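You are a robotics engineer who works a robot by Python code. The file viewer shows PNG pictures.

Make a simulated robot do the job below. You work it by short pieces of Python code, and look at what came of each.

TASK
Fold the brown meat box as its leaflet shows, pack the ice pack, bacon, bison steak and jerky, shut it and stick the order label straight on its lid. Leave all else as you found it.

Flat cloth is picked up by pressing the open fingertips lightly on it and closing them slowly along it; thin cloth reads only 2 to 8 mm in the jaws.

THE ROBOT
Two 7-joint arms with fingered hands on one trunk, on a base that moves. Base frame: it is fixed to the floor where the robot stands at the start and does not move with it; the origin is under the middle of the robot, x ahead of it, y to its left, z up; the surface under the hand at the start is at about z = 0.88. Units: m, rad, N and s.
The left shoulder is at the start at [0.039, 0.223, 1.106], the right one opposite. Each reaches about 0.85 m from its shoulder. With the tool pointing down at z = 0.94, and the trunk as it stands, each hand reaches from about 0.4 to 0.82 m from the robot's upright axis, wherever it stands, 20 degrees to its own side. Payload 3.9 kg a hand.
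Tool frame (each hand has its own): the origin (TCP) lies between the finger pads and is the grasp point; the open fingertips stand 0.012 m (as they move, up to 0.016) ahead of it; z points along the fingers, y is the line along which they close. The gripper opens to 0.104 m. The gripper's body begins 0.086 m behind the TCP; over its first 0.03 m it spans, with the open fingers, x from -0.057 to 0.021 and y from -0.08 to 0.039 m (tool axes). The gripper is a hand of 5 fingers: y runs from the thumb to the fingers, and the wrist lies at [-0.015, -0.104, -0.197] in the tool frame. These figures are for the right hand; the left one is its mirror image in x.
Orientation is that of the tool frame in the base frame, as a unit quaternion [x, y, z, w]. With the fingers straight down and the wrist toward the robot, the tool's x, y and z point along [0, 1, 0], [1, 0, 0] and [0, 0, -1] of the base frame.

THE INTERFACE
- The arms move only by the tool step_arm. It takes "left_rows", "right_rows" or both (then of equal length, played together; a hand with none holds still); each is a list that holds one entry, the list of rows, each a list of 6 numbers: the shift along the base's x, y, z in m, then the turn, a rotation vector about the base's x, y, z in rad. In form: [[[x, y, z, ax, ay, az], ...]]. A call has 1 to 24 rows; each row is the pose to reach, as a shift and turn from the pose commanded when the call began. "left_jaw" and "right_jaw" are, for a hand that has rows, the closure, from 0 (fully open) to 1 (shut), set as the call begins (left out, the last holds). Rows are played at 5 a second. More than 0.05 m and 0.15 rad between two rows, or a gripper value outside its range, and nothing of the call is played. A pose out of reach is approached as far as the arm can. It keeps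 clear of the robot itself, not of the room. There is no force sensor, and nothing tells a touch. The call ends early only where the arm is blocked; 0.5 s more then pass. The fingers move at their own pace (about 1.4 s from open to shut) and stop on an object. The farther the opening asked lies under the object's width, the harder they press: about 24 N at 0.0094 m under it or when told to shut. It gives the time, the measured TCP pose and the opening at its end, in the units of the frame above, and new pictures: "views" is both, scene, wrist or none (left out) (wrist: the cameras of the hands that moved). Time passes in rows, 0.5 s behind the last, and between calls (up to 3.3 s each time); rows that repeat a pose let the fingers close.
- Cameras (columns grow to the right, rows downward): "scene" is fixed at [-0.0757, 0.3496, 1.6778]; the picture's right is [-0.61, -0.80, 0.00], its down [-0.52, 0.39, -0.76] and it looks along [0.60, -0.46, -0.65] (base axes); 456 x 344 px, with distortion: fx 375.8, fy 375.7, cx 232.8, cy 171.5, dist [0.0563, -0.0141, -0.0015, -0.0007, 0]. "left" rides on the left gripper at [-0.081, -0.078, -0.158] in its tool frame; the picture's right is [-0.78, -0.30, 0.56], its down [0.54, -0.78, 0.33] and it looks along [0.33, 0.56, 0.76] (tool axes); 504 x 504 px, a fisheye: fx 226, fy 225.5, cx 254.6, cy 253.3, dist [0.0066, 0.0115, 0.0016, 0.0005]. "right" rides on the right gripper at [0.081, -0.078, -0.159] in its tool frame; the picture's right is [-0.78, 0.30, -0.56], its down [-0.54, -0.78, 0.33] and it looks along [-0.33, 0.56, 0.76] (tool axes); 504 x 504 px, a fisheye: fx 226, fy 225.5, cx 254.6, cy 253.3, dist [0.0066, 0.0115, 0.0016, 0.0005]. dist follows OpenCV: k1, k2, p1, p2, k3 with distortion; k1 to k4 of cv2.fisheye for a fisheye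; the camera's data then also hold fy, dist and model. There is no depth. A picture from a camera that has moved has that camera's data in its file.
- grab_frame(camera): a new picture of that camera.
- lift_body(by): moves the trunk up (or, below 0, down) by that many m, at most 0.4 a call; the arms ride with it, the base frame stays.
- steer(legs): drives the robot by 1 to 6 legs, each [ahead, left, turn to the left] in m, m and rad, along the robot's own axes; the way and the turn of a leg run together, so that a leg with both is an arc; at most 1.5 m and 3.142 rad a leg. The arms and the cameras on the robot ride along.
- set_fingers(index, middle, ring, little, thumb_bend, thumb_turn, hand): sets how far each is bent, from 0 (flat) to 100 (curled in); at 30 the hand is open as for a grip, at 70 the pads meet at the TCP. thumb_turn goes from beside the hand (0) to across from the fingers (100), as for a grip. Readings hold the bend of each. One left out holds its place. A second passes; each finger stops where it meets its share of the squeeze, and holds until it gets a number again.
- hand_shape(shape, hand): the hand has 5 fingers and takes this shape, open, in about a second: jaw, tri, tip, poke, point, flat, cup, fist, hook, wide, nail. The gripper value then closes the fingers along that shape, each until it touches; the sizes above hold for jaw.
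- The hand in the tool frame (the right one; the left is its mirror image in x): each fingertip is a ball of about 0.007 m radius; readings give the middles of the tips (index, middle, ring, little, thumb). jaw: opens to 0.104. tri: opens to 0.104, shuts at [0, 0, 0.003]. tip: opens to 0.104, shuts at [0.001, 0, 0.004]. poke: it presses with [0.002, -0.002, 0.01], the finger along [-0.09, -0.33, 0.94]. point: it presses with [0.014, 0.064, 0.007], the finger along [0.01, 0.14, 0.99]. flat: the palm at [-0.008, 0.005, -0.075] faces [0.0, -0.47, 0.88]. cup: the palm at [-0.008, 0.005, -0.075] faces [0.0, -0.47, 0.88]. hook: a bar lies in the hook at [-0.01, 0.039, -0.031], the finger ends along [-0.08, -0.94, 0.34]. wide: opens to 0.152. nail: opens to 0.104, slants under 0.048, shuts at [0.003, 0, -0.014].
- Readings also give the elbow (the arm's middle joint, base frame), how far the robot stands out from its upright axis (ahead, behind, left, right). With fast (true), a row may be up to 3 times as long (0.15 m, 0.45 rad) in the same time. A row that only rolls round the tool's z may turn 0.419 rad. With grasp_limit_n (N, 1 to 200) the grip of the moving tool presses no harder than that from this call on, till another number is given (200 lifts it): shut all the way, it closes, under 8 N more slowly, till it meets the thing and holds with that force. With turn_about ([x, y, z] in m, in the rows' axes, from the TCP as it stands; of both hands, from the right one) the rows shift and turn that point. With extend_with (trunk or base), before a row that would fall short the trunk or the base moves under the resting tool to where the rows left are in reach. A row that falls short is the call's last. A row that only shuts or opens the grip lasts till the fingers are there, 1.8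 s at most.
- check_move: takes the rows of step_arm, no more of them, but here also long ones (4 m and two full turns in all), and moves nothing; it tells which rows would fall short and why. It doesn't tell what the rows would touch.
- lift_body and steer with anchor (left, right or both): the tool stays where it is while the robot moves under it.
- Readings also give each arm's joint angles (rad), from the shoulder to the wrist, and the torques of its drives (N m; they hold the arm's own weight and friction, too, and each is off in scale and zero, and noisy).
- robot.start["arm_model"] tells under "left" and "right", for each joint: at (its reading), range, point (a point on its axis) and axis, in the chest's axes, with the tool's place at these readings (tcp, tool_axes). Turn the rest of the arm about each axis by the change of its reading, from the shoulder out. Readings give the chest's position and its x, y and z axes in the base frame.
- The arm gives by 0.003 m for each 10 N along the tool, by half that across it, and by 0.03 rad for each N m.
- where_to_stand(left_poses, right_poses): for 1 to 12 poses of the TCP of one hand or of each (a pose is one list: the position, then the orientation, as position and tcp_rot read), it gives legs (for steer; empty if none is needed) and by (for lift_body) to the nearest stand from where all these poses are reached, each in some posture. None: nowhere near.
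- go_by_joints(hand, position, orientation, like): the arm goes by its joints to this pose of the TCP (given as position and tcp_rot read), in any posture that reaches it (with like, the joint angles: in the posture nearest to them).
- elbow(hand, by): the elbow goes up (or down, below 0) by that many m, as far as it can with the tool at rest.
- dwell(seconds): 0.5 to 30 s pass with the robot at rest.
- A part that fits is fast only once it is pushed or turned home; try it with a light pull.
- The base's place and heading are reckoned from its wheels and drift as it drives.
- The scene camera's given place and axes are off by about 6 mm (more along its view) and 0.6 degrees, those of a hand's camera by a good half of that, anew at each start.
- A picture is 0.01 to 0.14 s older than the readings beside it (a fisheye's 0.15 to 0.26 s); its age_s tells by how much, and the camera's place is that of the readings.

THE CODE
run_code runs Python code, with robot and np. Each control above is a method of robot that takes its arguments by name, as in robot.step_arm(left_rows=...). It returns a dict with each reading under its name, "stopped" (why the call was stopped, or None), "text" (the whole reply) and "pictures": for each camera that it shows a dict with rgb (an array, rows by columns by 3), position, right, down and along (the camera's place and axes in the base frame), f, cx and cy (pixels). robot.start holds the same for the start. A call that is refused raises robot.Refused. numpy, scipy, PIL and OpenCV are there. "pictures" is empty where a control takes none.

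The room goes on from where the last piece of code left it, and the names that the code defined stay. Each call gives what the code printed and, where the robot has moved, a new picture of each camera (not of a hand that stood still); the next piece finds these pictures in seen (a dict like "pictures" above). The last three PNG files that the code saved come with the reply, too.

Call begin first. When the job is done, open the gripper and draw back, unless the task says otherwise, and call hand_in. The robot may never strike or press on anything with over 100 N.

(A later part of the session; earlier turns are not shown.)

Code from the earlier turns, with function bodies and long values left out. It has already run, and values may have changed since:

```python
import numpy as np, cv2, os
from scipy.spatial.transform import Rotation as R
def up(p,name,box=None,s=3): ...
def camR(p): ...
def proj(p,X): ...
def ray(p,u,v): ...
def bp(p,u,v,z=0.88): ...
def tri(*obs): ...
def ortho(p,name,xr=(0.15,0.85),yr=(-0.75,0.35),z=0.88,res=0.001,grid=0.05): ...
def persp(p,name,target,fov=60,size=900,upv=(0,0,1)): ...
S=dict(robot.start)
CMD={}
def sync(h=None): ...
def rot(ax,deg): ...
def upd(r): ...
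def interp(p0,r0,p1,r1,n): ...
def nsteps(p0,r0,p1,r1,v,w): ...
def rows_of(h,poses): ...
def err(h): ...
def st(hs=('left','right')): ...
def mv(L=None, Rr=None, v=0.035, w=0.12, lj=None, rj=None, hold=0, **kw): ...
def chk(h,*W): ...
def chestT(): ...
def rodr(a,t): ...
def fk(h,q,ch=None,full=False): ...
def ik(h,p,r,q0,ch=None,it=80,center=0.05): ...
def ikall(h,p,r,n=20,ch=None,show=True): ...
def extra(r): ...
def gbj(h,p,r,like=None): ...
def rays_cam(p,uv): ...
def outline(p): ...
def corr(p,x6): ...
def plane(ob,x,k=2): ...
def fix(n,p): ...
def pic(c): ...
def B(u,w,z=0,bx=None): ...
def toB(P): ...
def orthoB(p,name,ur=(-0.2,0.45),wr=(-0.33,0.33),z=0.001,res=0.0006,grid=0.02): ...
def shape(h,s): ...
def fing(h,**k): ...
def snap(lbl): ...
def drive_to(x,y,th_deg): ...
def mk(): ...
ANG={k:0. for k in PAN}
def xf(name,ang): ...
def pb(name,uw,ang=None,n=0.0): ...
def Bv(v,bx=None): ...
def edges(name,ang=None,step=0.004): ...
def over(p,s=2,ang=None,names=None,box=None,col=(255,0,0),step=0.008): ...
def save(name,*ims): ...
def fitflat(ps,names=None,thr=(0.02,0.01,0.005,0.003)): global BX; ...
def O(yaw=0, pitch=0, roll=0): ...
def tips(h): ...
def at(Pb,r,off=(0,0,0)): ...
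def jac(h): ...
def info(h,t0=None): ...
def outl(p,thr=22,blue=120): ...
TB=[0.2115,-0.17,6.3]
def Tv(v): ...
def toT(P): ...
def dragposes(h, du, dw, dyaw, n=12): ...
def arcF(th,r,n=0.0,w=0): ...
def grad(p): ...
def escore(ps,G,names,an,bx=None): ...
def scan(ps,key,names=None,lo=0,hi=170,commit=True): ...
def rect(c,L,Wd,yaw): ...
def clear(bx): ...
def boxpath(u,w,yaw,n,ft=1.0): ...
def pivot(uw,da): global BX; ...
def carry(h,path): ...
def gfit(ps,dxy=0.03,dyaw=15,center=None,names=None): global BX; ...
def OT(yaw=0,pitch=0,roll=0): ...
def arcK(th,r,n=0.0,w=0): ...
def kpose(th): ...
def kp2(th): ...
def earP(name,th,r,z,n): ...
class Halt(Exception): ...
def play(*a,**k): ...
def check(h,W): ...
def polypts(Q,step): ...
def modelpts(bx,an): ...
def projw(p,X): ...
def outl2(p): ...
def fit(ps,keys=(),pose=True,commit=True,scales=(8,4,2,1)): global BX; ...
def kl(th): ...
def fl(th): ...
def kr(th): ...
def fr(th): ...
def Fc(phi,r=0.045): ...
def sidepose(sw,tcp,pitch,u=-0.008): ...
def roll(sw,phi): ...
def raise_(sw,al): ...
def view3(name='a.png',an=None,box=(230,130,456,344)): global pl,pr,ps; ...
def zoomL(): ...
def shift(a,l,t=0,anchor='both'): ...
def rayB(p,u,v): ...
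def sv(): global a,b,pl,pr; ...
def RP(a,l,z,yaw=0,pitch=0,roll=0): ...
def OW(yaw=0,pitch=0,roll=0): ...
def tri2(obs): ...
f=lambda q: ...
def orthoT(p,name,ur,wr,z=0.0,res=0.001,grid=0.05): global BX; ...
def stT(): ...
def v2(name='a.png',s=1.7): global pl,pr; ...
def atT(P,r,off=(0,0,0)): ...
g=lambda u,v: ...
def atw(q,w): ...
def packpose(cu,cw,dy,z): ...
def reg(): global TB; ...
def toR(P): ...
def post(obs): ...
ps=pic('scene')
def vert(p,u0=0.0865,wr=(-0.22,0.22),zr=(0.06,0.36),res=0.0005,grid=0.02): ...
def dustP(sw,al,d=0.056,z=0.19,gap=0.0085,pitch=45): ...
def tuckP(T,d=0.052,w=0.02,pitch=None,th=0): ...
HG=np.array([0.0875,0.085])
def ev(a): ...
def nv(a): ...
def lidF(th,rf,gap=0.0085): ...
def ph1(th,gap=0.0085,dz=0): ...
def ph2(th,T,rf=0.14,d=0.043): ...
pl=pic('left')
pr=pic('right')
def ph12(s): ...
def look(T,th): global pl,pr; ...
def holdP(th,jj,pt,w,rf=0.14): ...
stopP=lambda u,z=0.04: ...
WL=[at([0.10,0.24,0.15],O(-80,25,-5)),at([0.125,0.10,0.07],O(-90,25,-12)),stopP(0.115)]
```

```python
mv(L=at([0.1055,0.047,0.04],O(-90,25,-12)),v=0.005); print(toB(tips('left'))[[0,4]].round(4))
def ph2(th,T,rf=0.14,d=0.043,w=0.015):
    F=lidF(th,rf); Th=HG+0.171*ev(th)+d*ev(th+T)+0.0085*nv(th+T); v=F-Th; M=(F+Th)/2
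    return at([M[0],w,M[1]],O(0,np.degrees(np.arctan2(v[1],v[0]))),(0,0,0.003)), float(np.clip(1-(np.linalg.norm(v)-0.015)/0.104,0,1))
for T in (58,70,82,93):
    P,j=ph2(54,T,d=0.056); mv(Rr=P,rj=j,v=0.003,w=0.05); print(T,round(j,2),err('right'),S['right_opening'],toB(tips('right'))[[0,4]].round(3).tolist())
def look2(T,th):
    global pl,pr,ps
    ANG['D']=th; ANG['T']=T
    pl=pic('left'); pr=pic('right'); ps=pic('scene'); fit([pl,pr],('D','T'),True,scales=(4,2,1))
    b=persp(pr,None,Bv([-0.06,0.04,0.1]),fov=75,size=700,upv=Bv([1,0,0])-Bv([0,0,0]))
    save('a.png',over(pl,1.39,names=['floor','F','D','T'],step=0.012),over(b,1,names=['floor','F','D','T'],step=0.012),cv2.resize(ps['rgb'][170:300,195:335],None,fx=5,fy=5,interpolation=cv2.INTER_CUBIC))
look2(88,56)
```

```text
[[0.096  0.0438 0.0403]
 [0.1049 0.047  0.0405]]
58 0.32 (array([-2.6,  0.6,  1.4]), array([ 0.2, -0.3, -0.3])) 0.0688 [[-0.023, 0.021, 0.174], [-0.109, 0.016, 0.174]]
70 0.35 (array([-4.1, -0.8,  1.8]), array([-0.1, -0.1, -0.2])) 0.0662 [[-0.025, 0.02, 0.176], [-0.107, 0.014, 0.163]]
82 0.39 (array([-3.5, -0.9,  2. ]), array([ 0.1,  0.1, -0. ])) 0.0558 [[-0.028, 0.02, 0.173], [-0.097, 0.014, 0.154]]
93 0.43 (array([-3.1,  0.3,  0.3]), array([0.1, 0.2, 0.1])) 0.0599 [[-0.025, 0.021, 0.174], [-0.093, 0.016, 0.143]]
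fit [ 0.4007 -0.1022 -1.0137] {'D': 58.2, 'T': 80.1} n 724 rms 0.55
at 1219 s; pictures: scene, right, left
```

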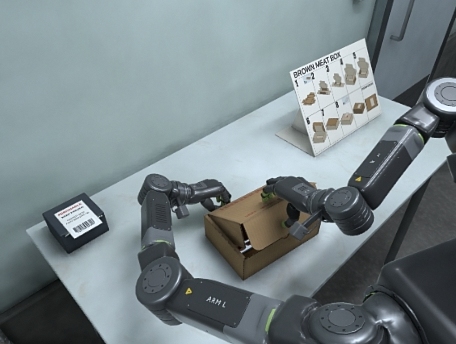

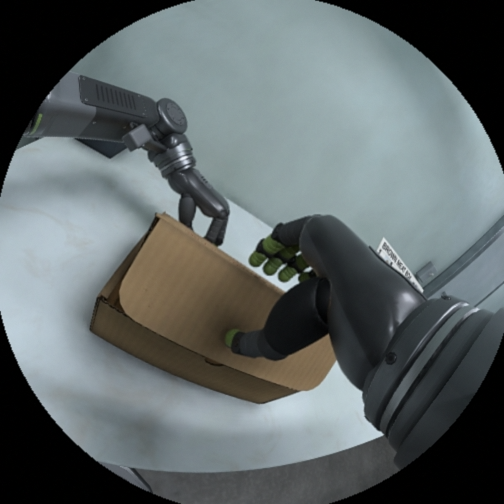

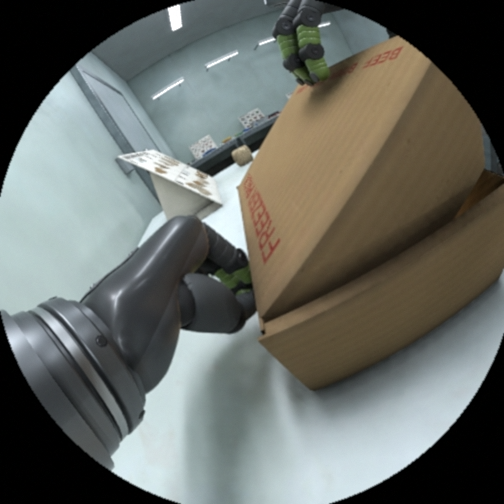

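View /workdir/runs/start0/a.png

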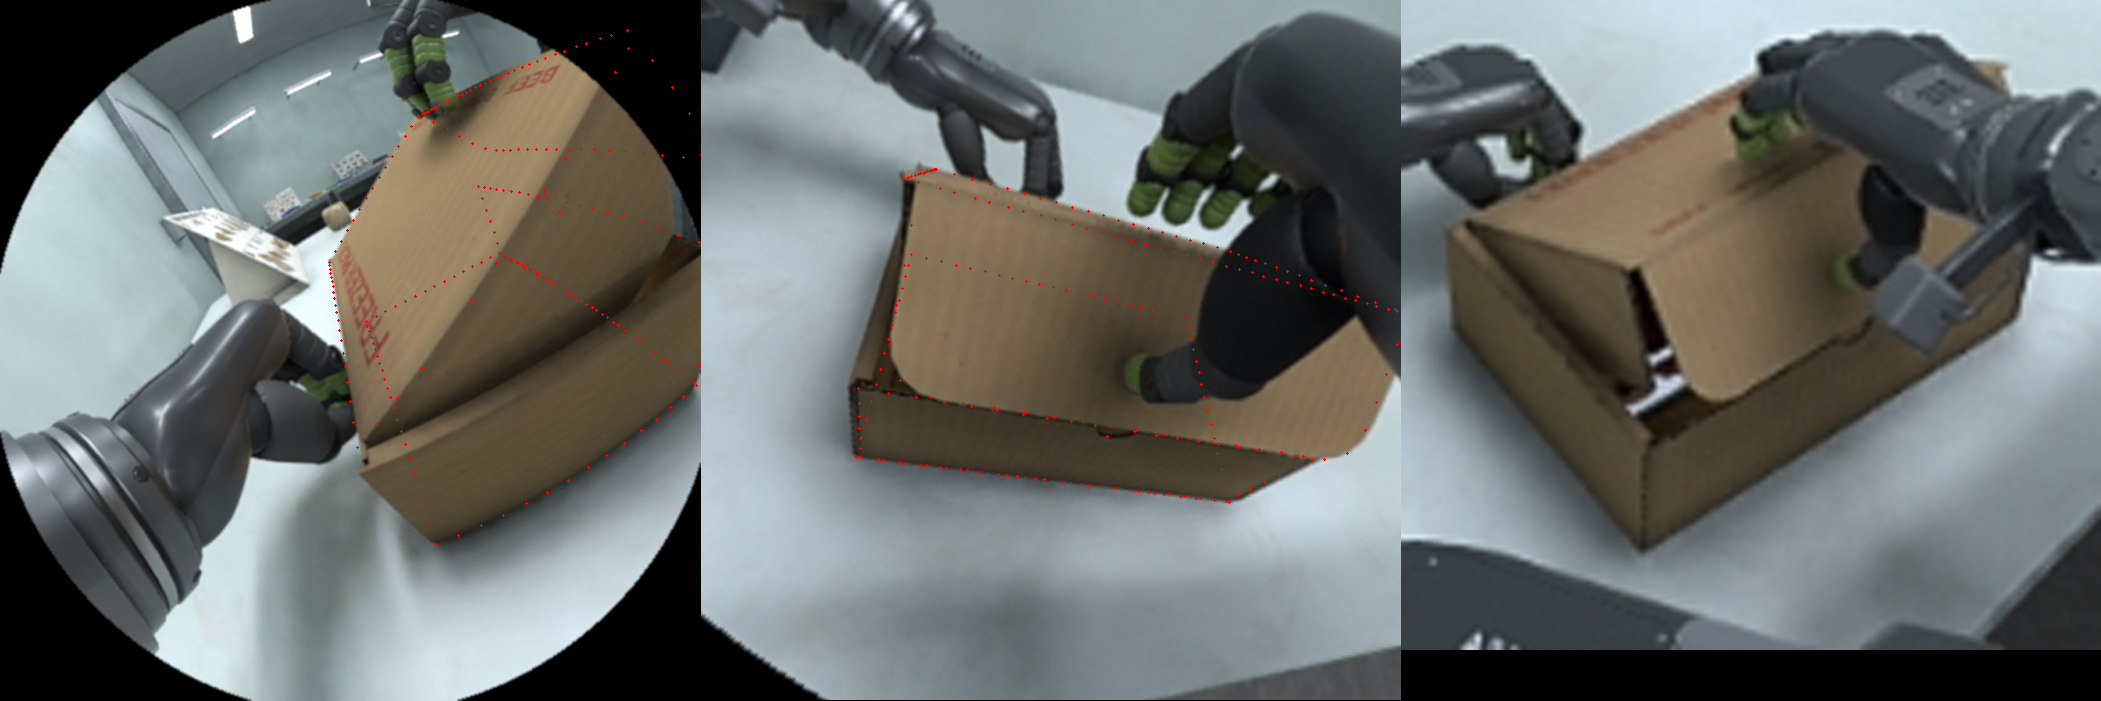

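```python
tt=np.array(S['right_fingertips']); THo=tt[4]*[0,1,1]; FIo=(tt[0]+tt[1])/2*[0,1,1]; DD=np.linalg.norm(FIo-THo); print(THo,FIo,DD)
def ph3(th,T,d=0.047,w=0.015,lift=0.0,du=0.003):
    Th=HG+0.171*ev(th)+d*ev(th+T)+0.0085*nv(th+T)
    rs=np.linspace(0.08,0.165,300); k=np.argmin([abs(np.linalg.norm(lidF(th,r_,0.0085+lift)-Th)-DD) for r_ in rs]); v=lidF(th,rs[k],0.0085+lift)-Th
    pt=np.degrees(np.arctan2(v[1],v[0]))+np.degrees(np.arctan2((FIo-THo)[2],(FIo-THo)[1]))
    return at([Th[0]+du,w,Th[1]],O(0,pt),THo)
mv(Rr=[ph3(57.5,T,lift=0.002) for T in (90,96,102,107)],v=0.003,w=0.05); print(err('right'),err('left'),toB(tips('right'))[[0,4]].round(3).tolist())
look2(104,58)
```

```text
[ 0.     -0.0391  0.0031] [-0.       0.03615  0.003  ] 0.0752500664451534
(array([-4.6, -0.8,  1.8]), array([ 0. ,  0.1, -0.1])) (array([-0.7,  0.7,  0.8]), array([ 0.1, -0.1, -0.2])) [[-0.007, 0.019, 0.158], [-0.078, 0.014, 0.136]]
fit [ 0.4025 -0.1021 -0.8014] {'D': 58.2, 'T': 101.1} n 703 rms 0.57
at 1221 s; pictures: scene, right
```

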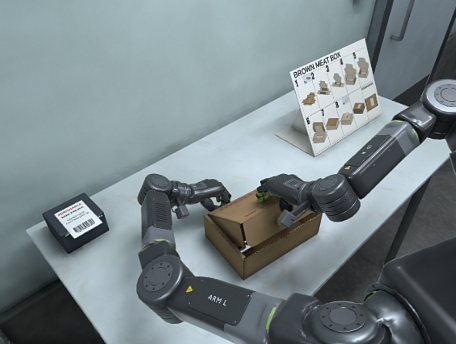

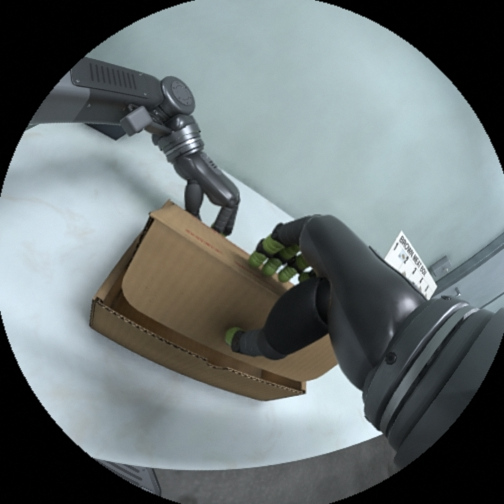

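View /workdir/runs/start0/a.png

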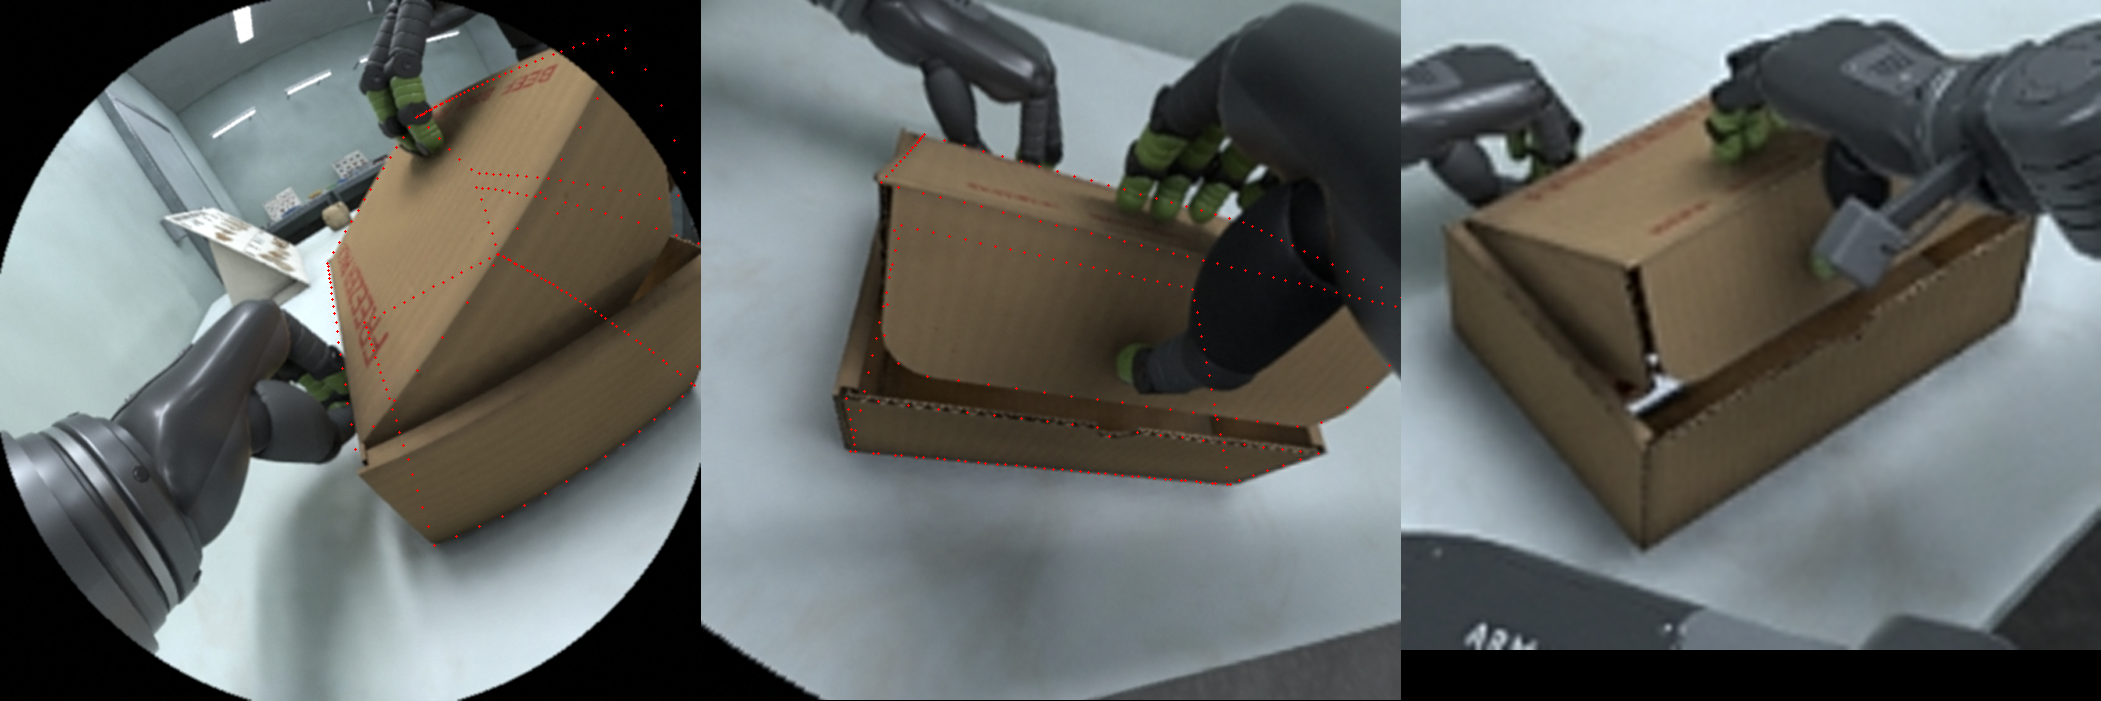

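```python
mv(Rr=[ph3(58,110,lift=0.001),ph3(61,110),ph3(64,110),ph3(67,109)],v=0.003,w=0.05); print(err('right'),err('left'),toB(tips('right'))[[0,4]].round(3).tolist())
look2(104,67)
```

```text
(array([-3.6, -0.1,  2.4]), array([ 0.1,  0.3, -0. ])) (array([-0.7,  0.6,  0.8]), array([ 0.1,  0. , -0.2])) [[-0.012, 0.021, 0.14], [-0.081, 0.015, 0.109]]
fit [ 0.4027 -0.1021 -0.8393] {'D': 66.6, 'T': 108.0} n 698 rms 0.54
at 1224 s; pictures: scene, right
```

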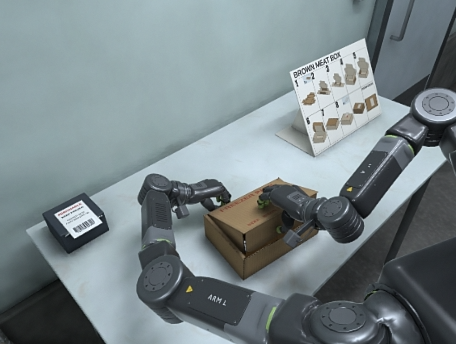

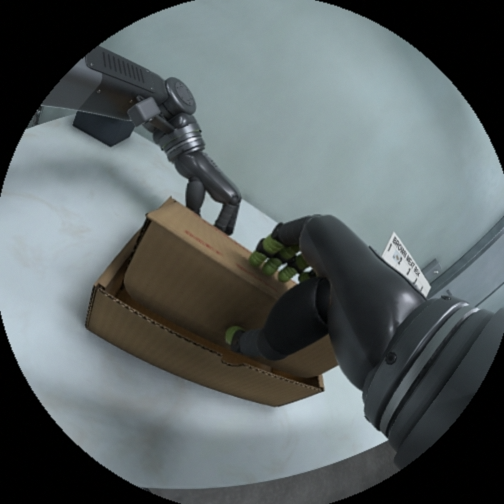

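View /workdir/runs/start0/a.png

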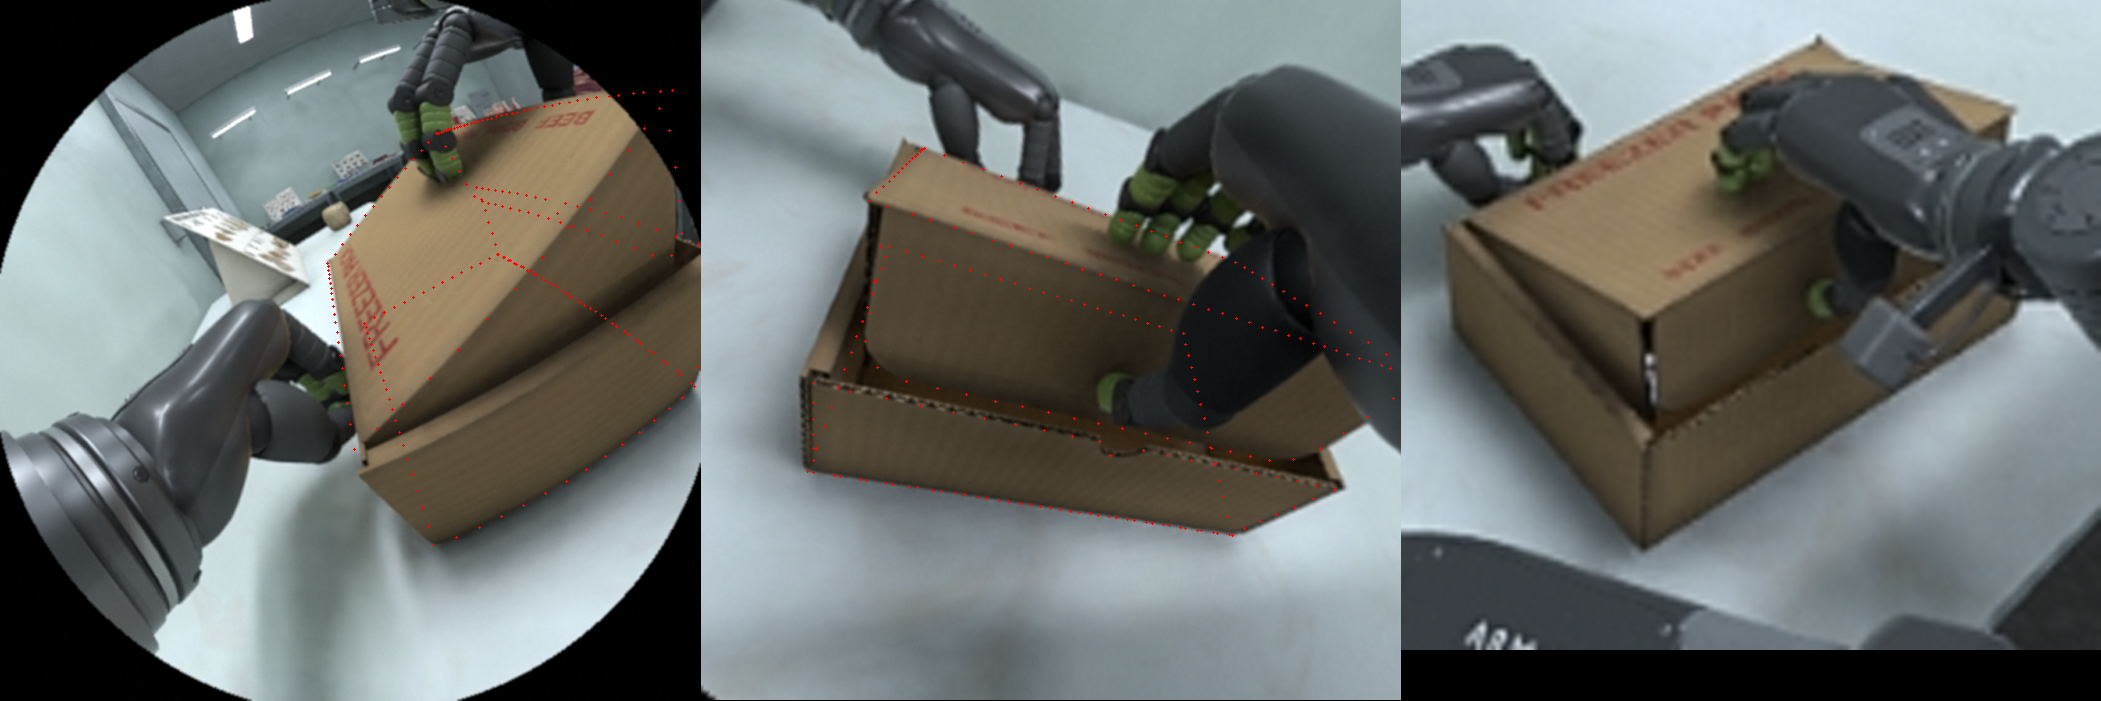

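```python
mv(Rr=[ph3(70.5,107)],v=0.003,w=0.05)
def fingP(th,pt,rf,w=0.012): F=lidF(th,rf); return at([F[0],w,F[1]],O(0,pt),FIo)
print(toB(tips('right'))[[0,1,4]].round(3).tolist())
mv(Rr=[fingP(72,22,0.116),fingP(74,10,0.118),fingP(77,0,0.12)],v=0.004,w=0.06); print(err('right'),toB(tips('right'))[[0,4]].round(3).tolist())
look2(97,77)
```

```text
[[-0.017, 0.02, 0.134], [-0.018, 0.004, 0.134], [-0.08, 0.014, 0.1]]
(array([-0.8,  0.1,  1.3]), array([-0.1, -0.4,  0. ])) [[-0.028, 0.018, 0.121], [-0.103, 0.012, 0.121]]
fit [ 0.399  -0.1016 -1.3531] {'D': 78.4, 'T': 94.4} n 598 rms 0.69
at 1227 s; pictures: scene, right
```

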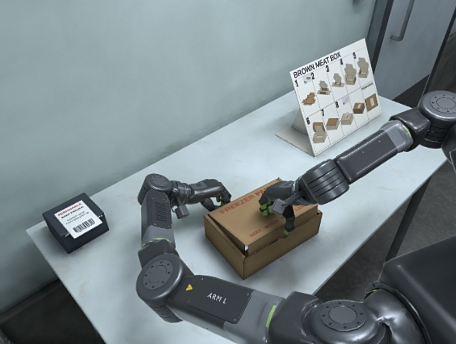

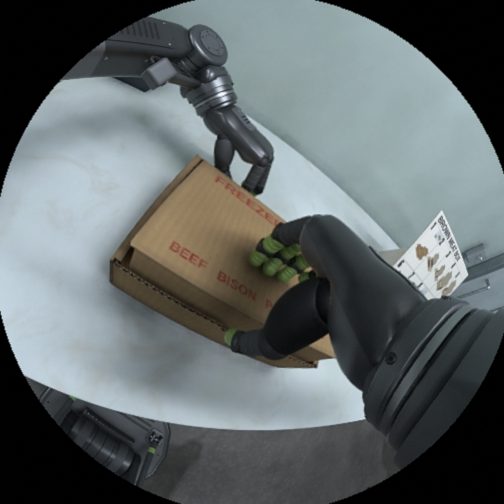

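View /workdir/runs/start0/a.png

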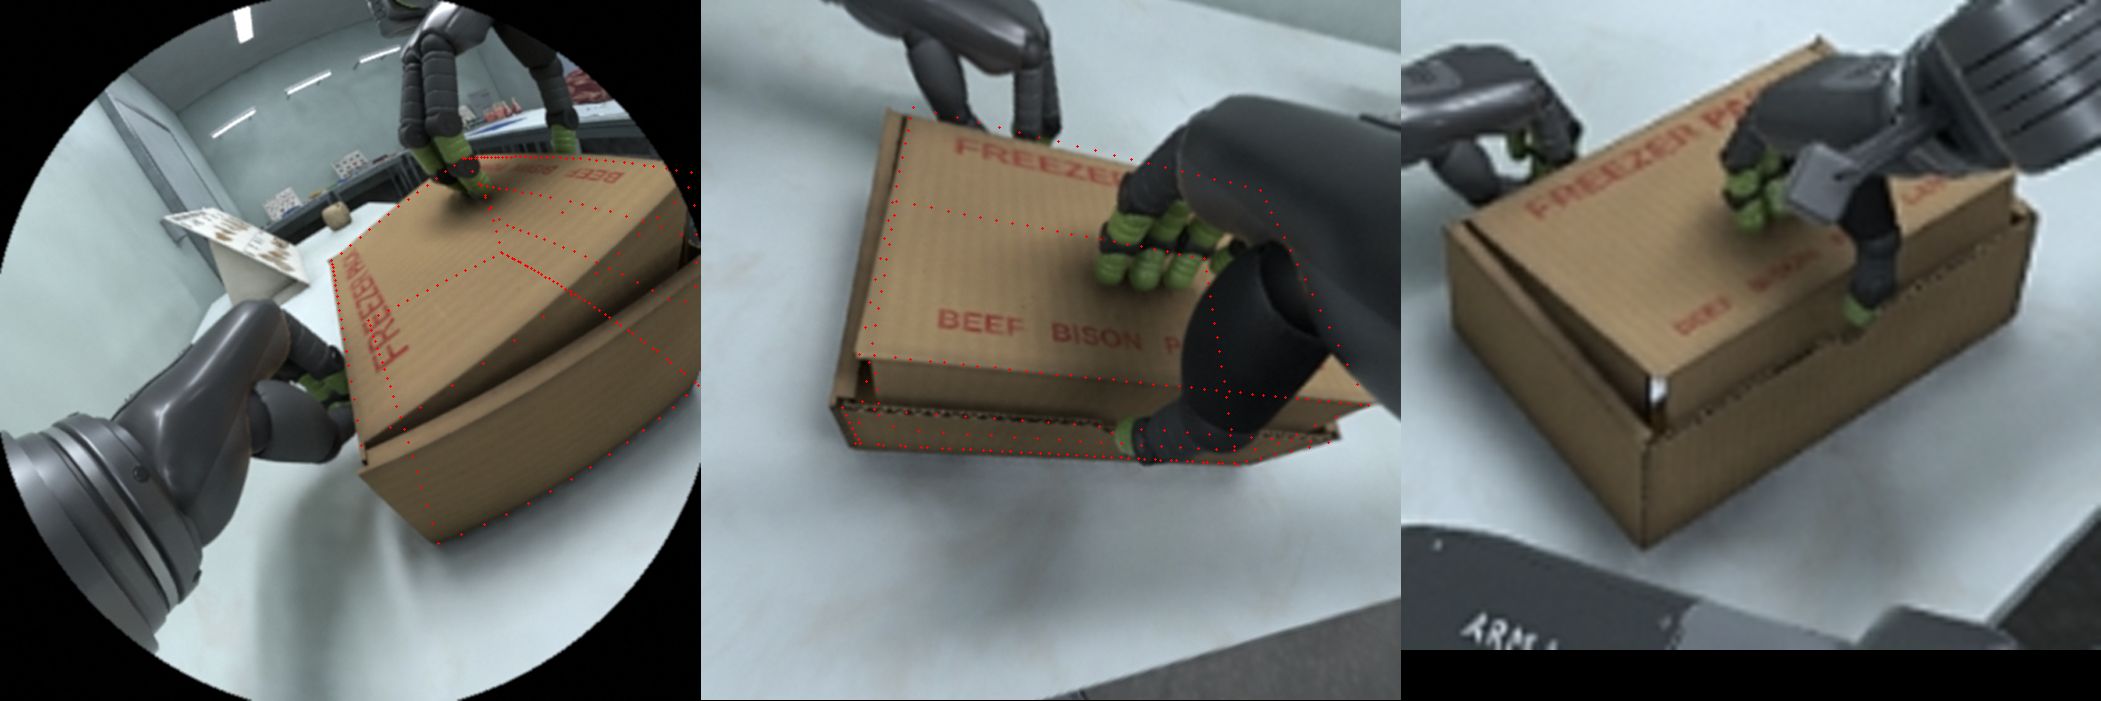

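```python
BX=[0.4015,-0.102,-0.9]
mv(Rr=[fingP(82,-3,0.122),fingP(87,-6,0.123),fingP(91.5,-8,0.123)],v=0.003,w=0.06,hold=3); print(err('right'),toB(tips('right'))[[0,1,4]].round(4).tolist())
pl=pic('left'); im0=pl['rgb'].copy()
p,r=CMD['right']; mv(Rr=(p+[0,0,0.02],r),v=0.004); mv(Rr=(p+[-0.02,-0.02,0.09],r),v=0.02)
robot.dwell(seconds=2)
look2(88,90)
save('b.png',cv2.resize(im0[130:420,214:504],None,fx=2.5,fy=2.5,interpolation=cv2.INTER_CUBIC),cv2.resize(pl['rgb'][130:420,214:504],None,fx=2.5,fy=2.5,interpolation=cv2.INTER_CUBIC))
```

```text
(array([-2.7, -2.2,  3.2]), array([-0. , -0.5, -0.3])) [[-0.0384, 0.0153, 0.093], [-0.0378, -0.0015, 0.094], [-0.1119, 0.0101, 0.1035]]
fit [ 0.4025 -0.1023 -0.6001] {'D': 90.0, 'T': 88.0} n 608 rms 0.54
at 1235 s; pictures: scene, right, b.png
```

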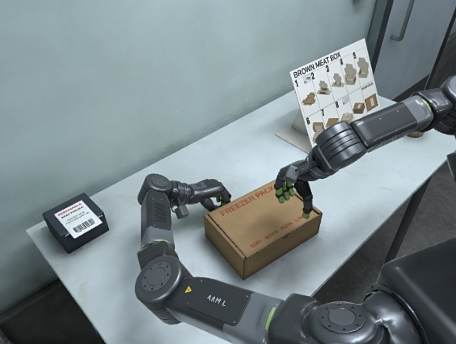

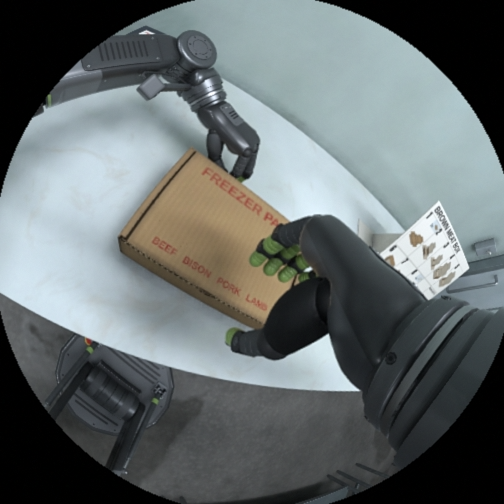

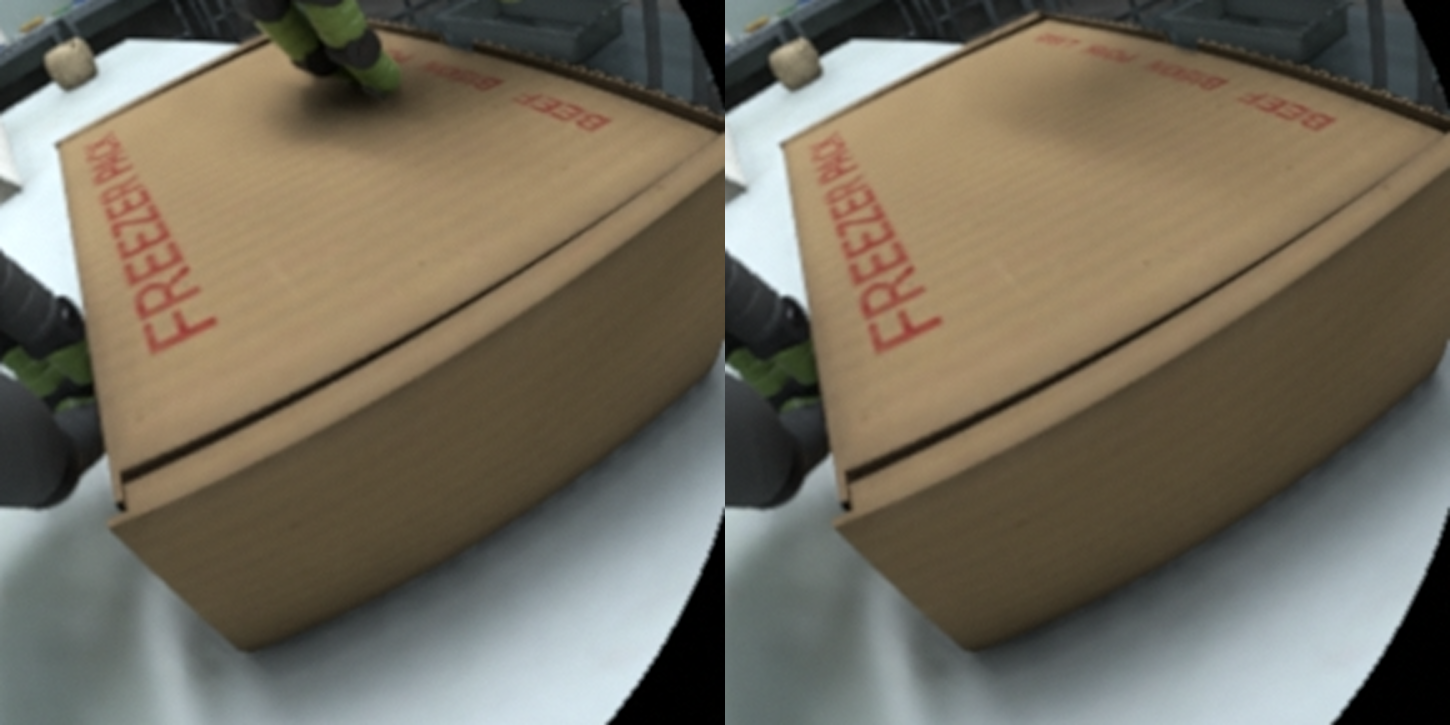

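View /workdir/runs/start0/a.png

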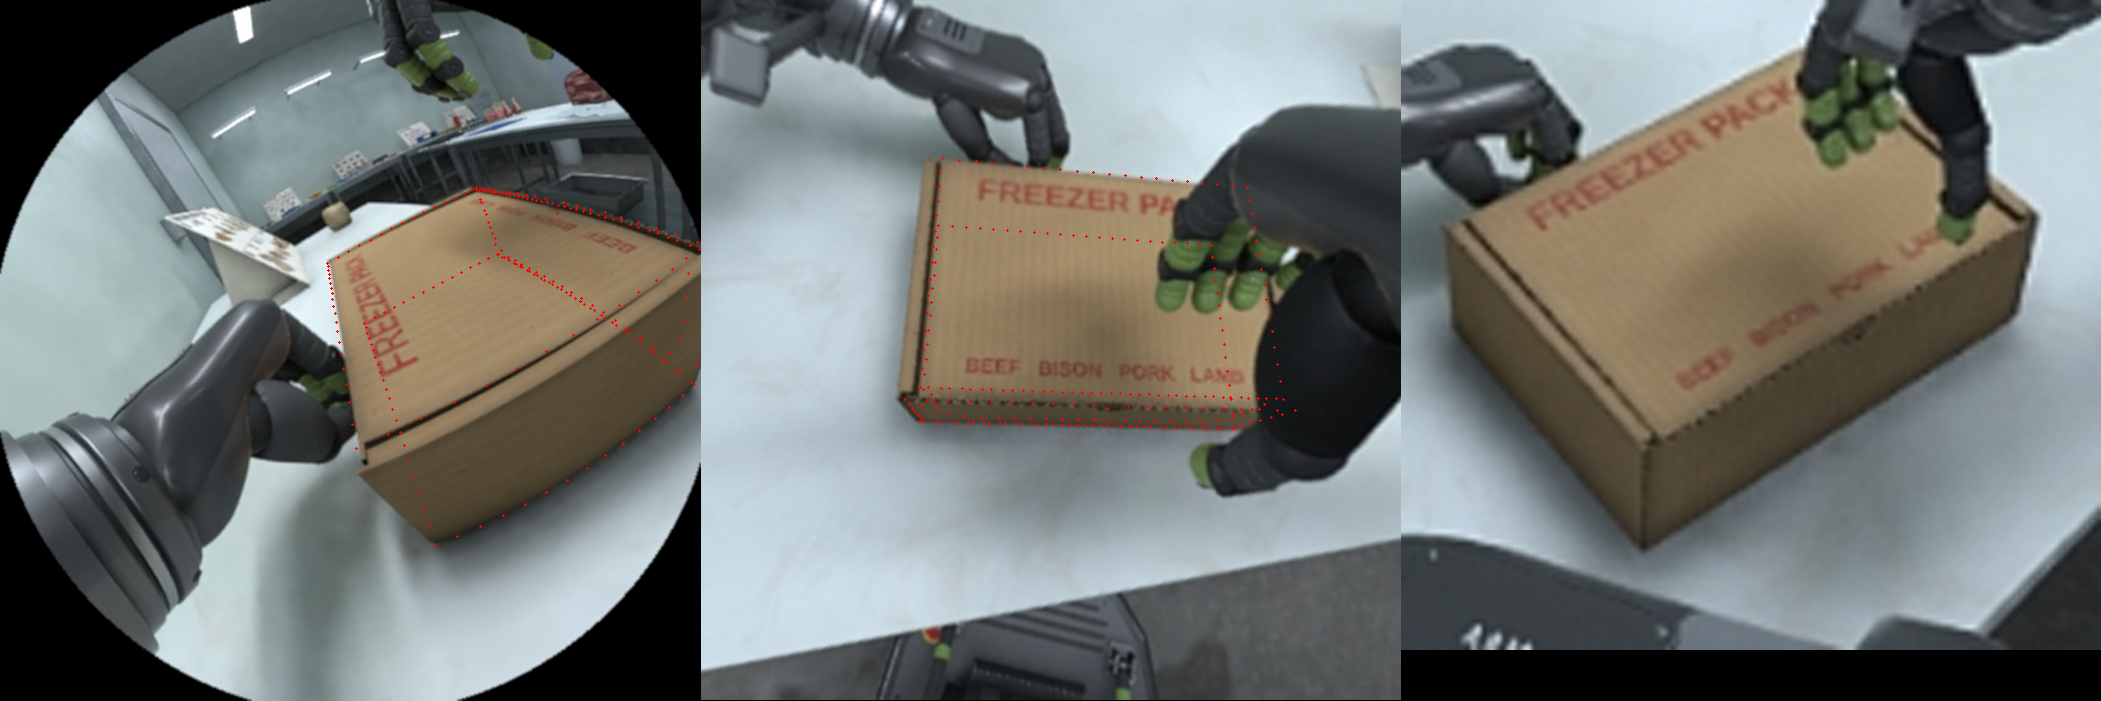

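```python
ANG.update(D=90,T=89)
mv(L=[at([0.122,0.055,0.045],O(-90,25,-12)),at([0.12,0.16,0.14],O(-80,22,-5))],v=0.015)
WL=[at([0.08,0.28,0.18],O(-35,15)),at([0.10,0.40,0.17],O(10,22))]
check('left',WL); mv(L=WL,lj=0.4,Rr=[at([-0.05,-0.05,0.2],O(15,12)),at([-0.03,-0.02,0.2],O(25,18))],v=0.025); st(); stT()
pl=pic('left'); pr=pic('right'); ps=pic('scene')
P0=Tv([0.52,0.38,0.07])
save('a.png',persp(pl,None,P0,fov=50,size=700)['rgb'],persp(pr,None,P0,fov=25,size=700)['rgb'],persp(ps,None,P0,fov=14,size=700)['rgb'])
```

```text
left [0.5044, 0.2967, 1.0484] err [-2.3  0.1  0.4] [0.  0.  0.2] open 0.0627 q [1.13, 1.66, -1.11, 1.98, 0.75, -0.87, 1.08] el [0.0669, 0.4266, 1.2017]
right [0.3709, -0.123, 1.0783] err [-1.4 -1.   0.3] [-0.2 -0.2 -0.2] open 0.0601 q [1.79, 0.38, -1.61, 2.03, 0.85, -1.06, 1.24] el [0.1567, -0.4976, 1.2467]
left tcp [0.351 0.407 0.17 ] wrist [0.18  0.415 0.314] elbow [-0.068  0.588  0.324] sh [-0.177  0.284  0.308] err [-2.3  0.1  0.4] [0.  0.  0.2] open 0.0627
right tcp [0.169 0.006 0.2  ] wrist [ 0.019 -0.055  0.355] elbow [-0.088 -0.34   0.369] sh [-0.337 -0.133  0.31 ] err [-1.4 -1.   0.3] [-0.2 -0.2 -0.2] open 0.0601
at 1241 s; pictures: scene, right, left
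```

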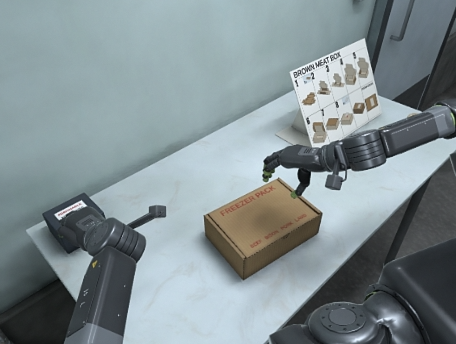

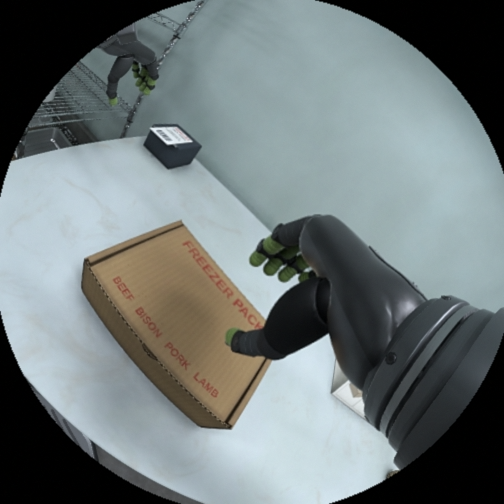

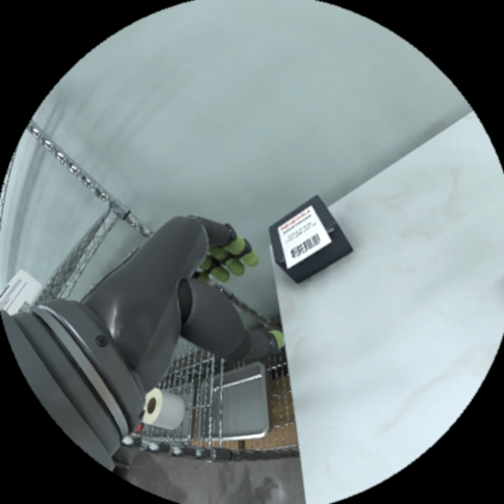

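View /workdir/runs/start0/a.png

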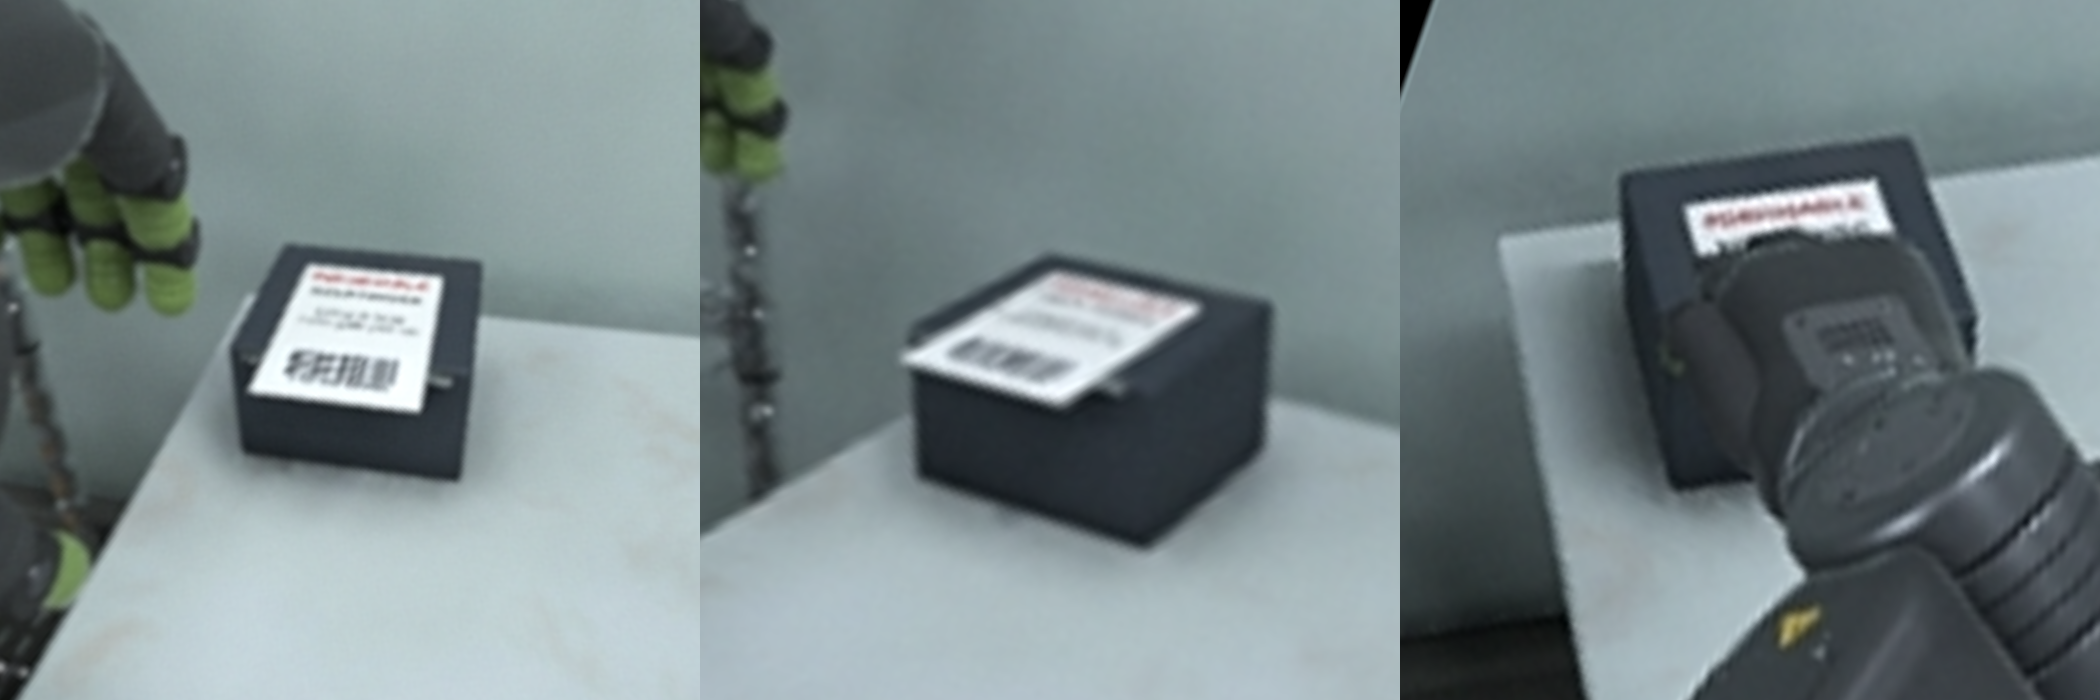

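```python
a=persp(pl,None,P0,fov=50,size=700); b=persp(pr,None,P0,fov=25,size=700)
LC={}
for nm,qa,qb in (('nl',(249,393),(200,358)),('nr',(421,412),(362,408)),('fr',(443,277),(502,304)),('fl',(306,265),(353,270)),('P fl',(287,245),(350,254)),('P fr',(483,261),(572,302)),('P bnl',(243,452),(218,479)),('P bnr',(461,480),(448,547))):
    X,res=tri2([(a,qa),(b,qb)]); LC[nm]=X; print(nm,toT(X).round(4),X.round(4),res)
print(np.linalg.norm(LC['nl']-LC['nr']),np.linalg.norm(LC['fl']-LC['fr']),np.linalg.norm(LC['nl']-LC['fl']),np.linalg.norm(LC['nr']-LC['fr']))
print(TB,BX,S['robot x, y, heading'])
```

```text
nl [0.4676 0.4152 0.0778] [0.6188 0.3181 0.9558] [array([-1.5,  2.2]), array([ 2.2, -2. ])]
nr [0.4709 0.3402 0.0755] [0.6309 0.244  0.9535] [array([-2.6,  4.8]), array([ 4. , -4.8])]
fr [0.5796 0.3414 0.0802] [0.7388 0.258  0.9582] [array([-0.8,  2.1]), array([ 1.4, -2.5])]
fl [0.5793 0.4173 0.0797] [0.7295 0.3333 0.9577] [array([-0.6,  1.3]), array([ 1. , -1.5])]
P fl [0.6046 0.4354 0.0765] [0.7525 0.3543 0.9545] [array([-0.8,  2. ]), array([ 1.4, -2.3])]
P fr [0.6063 0.3214 0.0772] [0.7677 0.2413 0.9552] [array([-1. ,  2.7]), array([ 1.7, -3.3])]
P bnl [0.5052 0.4377 0.0014] [0.6536 0.3448 0.8794] [array([-2.5,  3.4]), array([ 4. , -3.2])]
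P bnr [0.5025 0.3197 0.0069] [0.6647 0.2274 0.8849] [array([-2.1,  3.6]), array([ 3.6, -3.9])]
0.07511874928426478 0.07585710060243576 0.11177838621053797 0.10885615000021188
[np.float64(0.20352038720614735), np.float64(-0.14940989541873745), 6.778482511648049] [0.4024875464261368, -0.10231100360796597, -0.6001129290927176] [-0.0773, -0.1034, -0.249]
at 1241 s; pictures: none, as the robot has not moved
```

```python
FL=R.from_euler('z',180,degrees=True)
def UT(yaw=0,phi=0,roll=0): return OT(yaw,90-phi)*R.from_euler('z',180+roll,degrees=True)
def UB(yaw=0,phi=0,roll=0): return O(yaw,90-phi)*R.from_euler('z',180+roll,degrees=True)
q0=np.array(S['left_joint angles'])
tgt=atT([0.36,0.38,0.16],UT(0,0))
sol=ikall('left',*tgt,n=40)
for q1,m in sol[:4]:
    q1,e,m=ik('left',tgt[0],tgt[1],q1)
    P=[]
    for t in np.linspace(0,1,9):
        p_,Q,J,_=fk('left',q0+(q1-q0)*t,None,True); P.append(toT(p_))
    print(q1.round(2),np.min(P,0).round(2),np.max(P,0).round(2))
```

```text
[-0.23  1.51  0.14  2.09  0.64 -0.99 -1.98] margin 0.43 elbow [0.09 0.42 1.17]
[-0.25  2.   -0.16  2.09  0.5  -0.7  -1.39] margin 0.43 elbow [0.12 0.39 1.31]
[ 0.85  1.58 -0.97  2.09  0.64 -0.95 -1.91] margin 0.43 elbow [0.09 0.42 1.18]
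[-0.15  1.46  0.1   2.09 -2.5   1.02  1.11] margin 0.36 elbow [0.09 0.42 1.15]
[ 1.3   1.58 -1.42  2.09 -2.51  0.95  1.22] margin 0.36 elbow [0.09 0.42 1.18]
[ 0.06  1.61 -0.2   2.09 -2.51  0.93  1.26] margin 0.35 elbow [0.09 0.42 1.19]
[ 0.94 -0.25  1.06  2.09 -0.27 -1.6   2.23] margin 0.15 elbow [ 0.23 -0.02  1.  ]
[ 1.91 -0.28  2.02  2.09  2.51  1.13 -1.83] margin 0.12 elbow [ 0.27 -0.04  1.27]
[ 1.33 -0.38  1.45  2.09  2.67  1.45 -1.31] margin 0.02 elbow [ 0.26 -0.06  1.11]
[ 1.36 -0.38  1.48  2.09 -0.48 -1.43  1.81] margin 0.02 elbow [ 0.26 -0.06  1.12]
[-0.23  1.52  0.15  2.09  0.64 -0.99 -1.97] [0.35 0.38 0.16] [0.36 0.41 0.17]
[-0.2   1.88 -0.13  2.09  0.56 -0.76 -1.55] [0.34 0.38 0.16] [0.36 0.46 0.17]
[ 0.79  1.58 -0.92  2.09  0.64 -0.95 -1.91] [0.34 0.38 0.15] [0.36 0.43 0.17]
[-0.14  1.45  0.1   2.09 -2.5   1.03  1.09] [0.32 0.22 0.14] [0.39 0.41 0.28]
at 1241 s; pictures: none, as the robot has not moved
```

```python
shape('left','tri')
mv(L=(None,None),lj=1.0,hold=4); print(np.array(S['left_fingertips']))
mv(L=(None,None),lj=0.7,hold=1); print(np.array(S['left_fingertips']))
gbj('left',*tgt,like=[0.95,1.58,-1.05,2.09,0.64,-0.95,-1.91]); st(('left',))
W=[atT([0.41,0.379,0.085],UT(0,0))]; check('left',W+[atT([0.487,0.379,0.078],UT(0,0))])
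mv(L=W,v=0.015); stT()
pl=pic('left'); pr=pic('right'); ps=pic('scene')
P0=Tv([0.50,0.38,0.07])
a=persp(pl,None,P0,fov=55,size=700); b=persp(pr,None,P0,fov=25,size=700)
save('c.png',a['rgb'],b['rgb'])
```

```text
[[-0.007   0.0378  0.0078]
 [ 0.0098 -0.0083 -0.0027]
 [ 0.0248 -0.0066 -0.0582]
 [ 0.036  -0.0077 -0.0643]
 [-0.0052  0.02   -0.009 ]]
[[-0.0094  0.0229  0.0048]
 [ 0.0091  0.0223  0.0039]
 [ 0.0252 -0.0068 -0.0546]
 [ 0.036  -0.0078 -0.0618]
 [ 0.0005 -0.0232  0.0034]]
left [0.5153, 0.2702, 1.0382] err [-0.9 -0.2  0.2] [-0.1  0.1  0.1] open 0.0301 q [0.89, 1.58, -1.01, 2.09, 0.64, -0.95, -1.91] el [0.0903, 0.4226, 1.1868]
left tcp [0.408 0.379 0.083] wrist [0.212 0.364 0.19 ] elbow [-0.006  0.559  0.263] sh [-0.177  0.284  0.308] err [-1.9  0.1 -1.6] [-0.2  0.   0.3] open 0.0301
right tcp [0.17  0.006 0.2  ] wrist [ 0.019 -0.055  0.355] elbow [-0.088 -0.34   0.369] sh [-0.337 -0.133  0.31 ] err [-1.1 -1.2  0.1] [-0.2 -0.2 -0.2] open 0.0601
at 1255 s; pictures: scene, left, c.png
```

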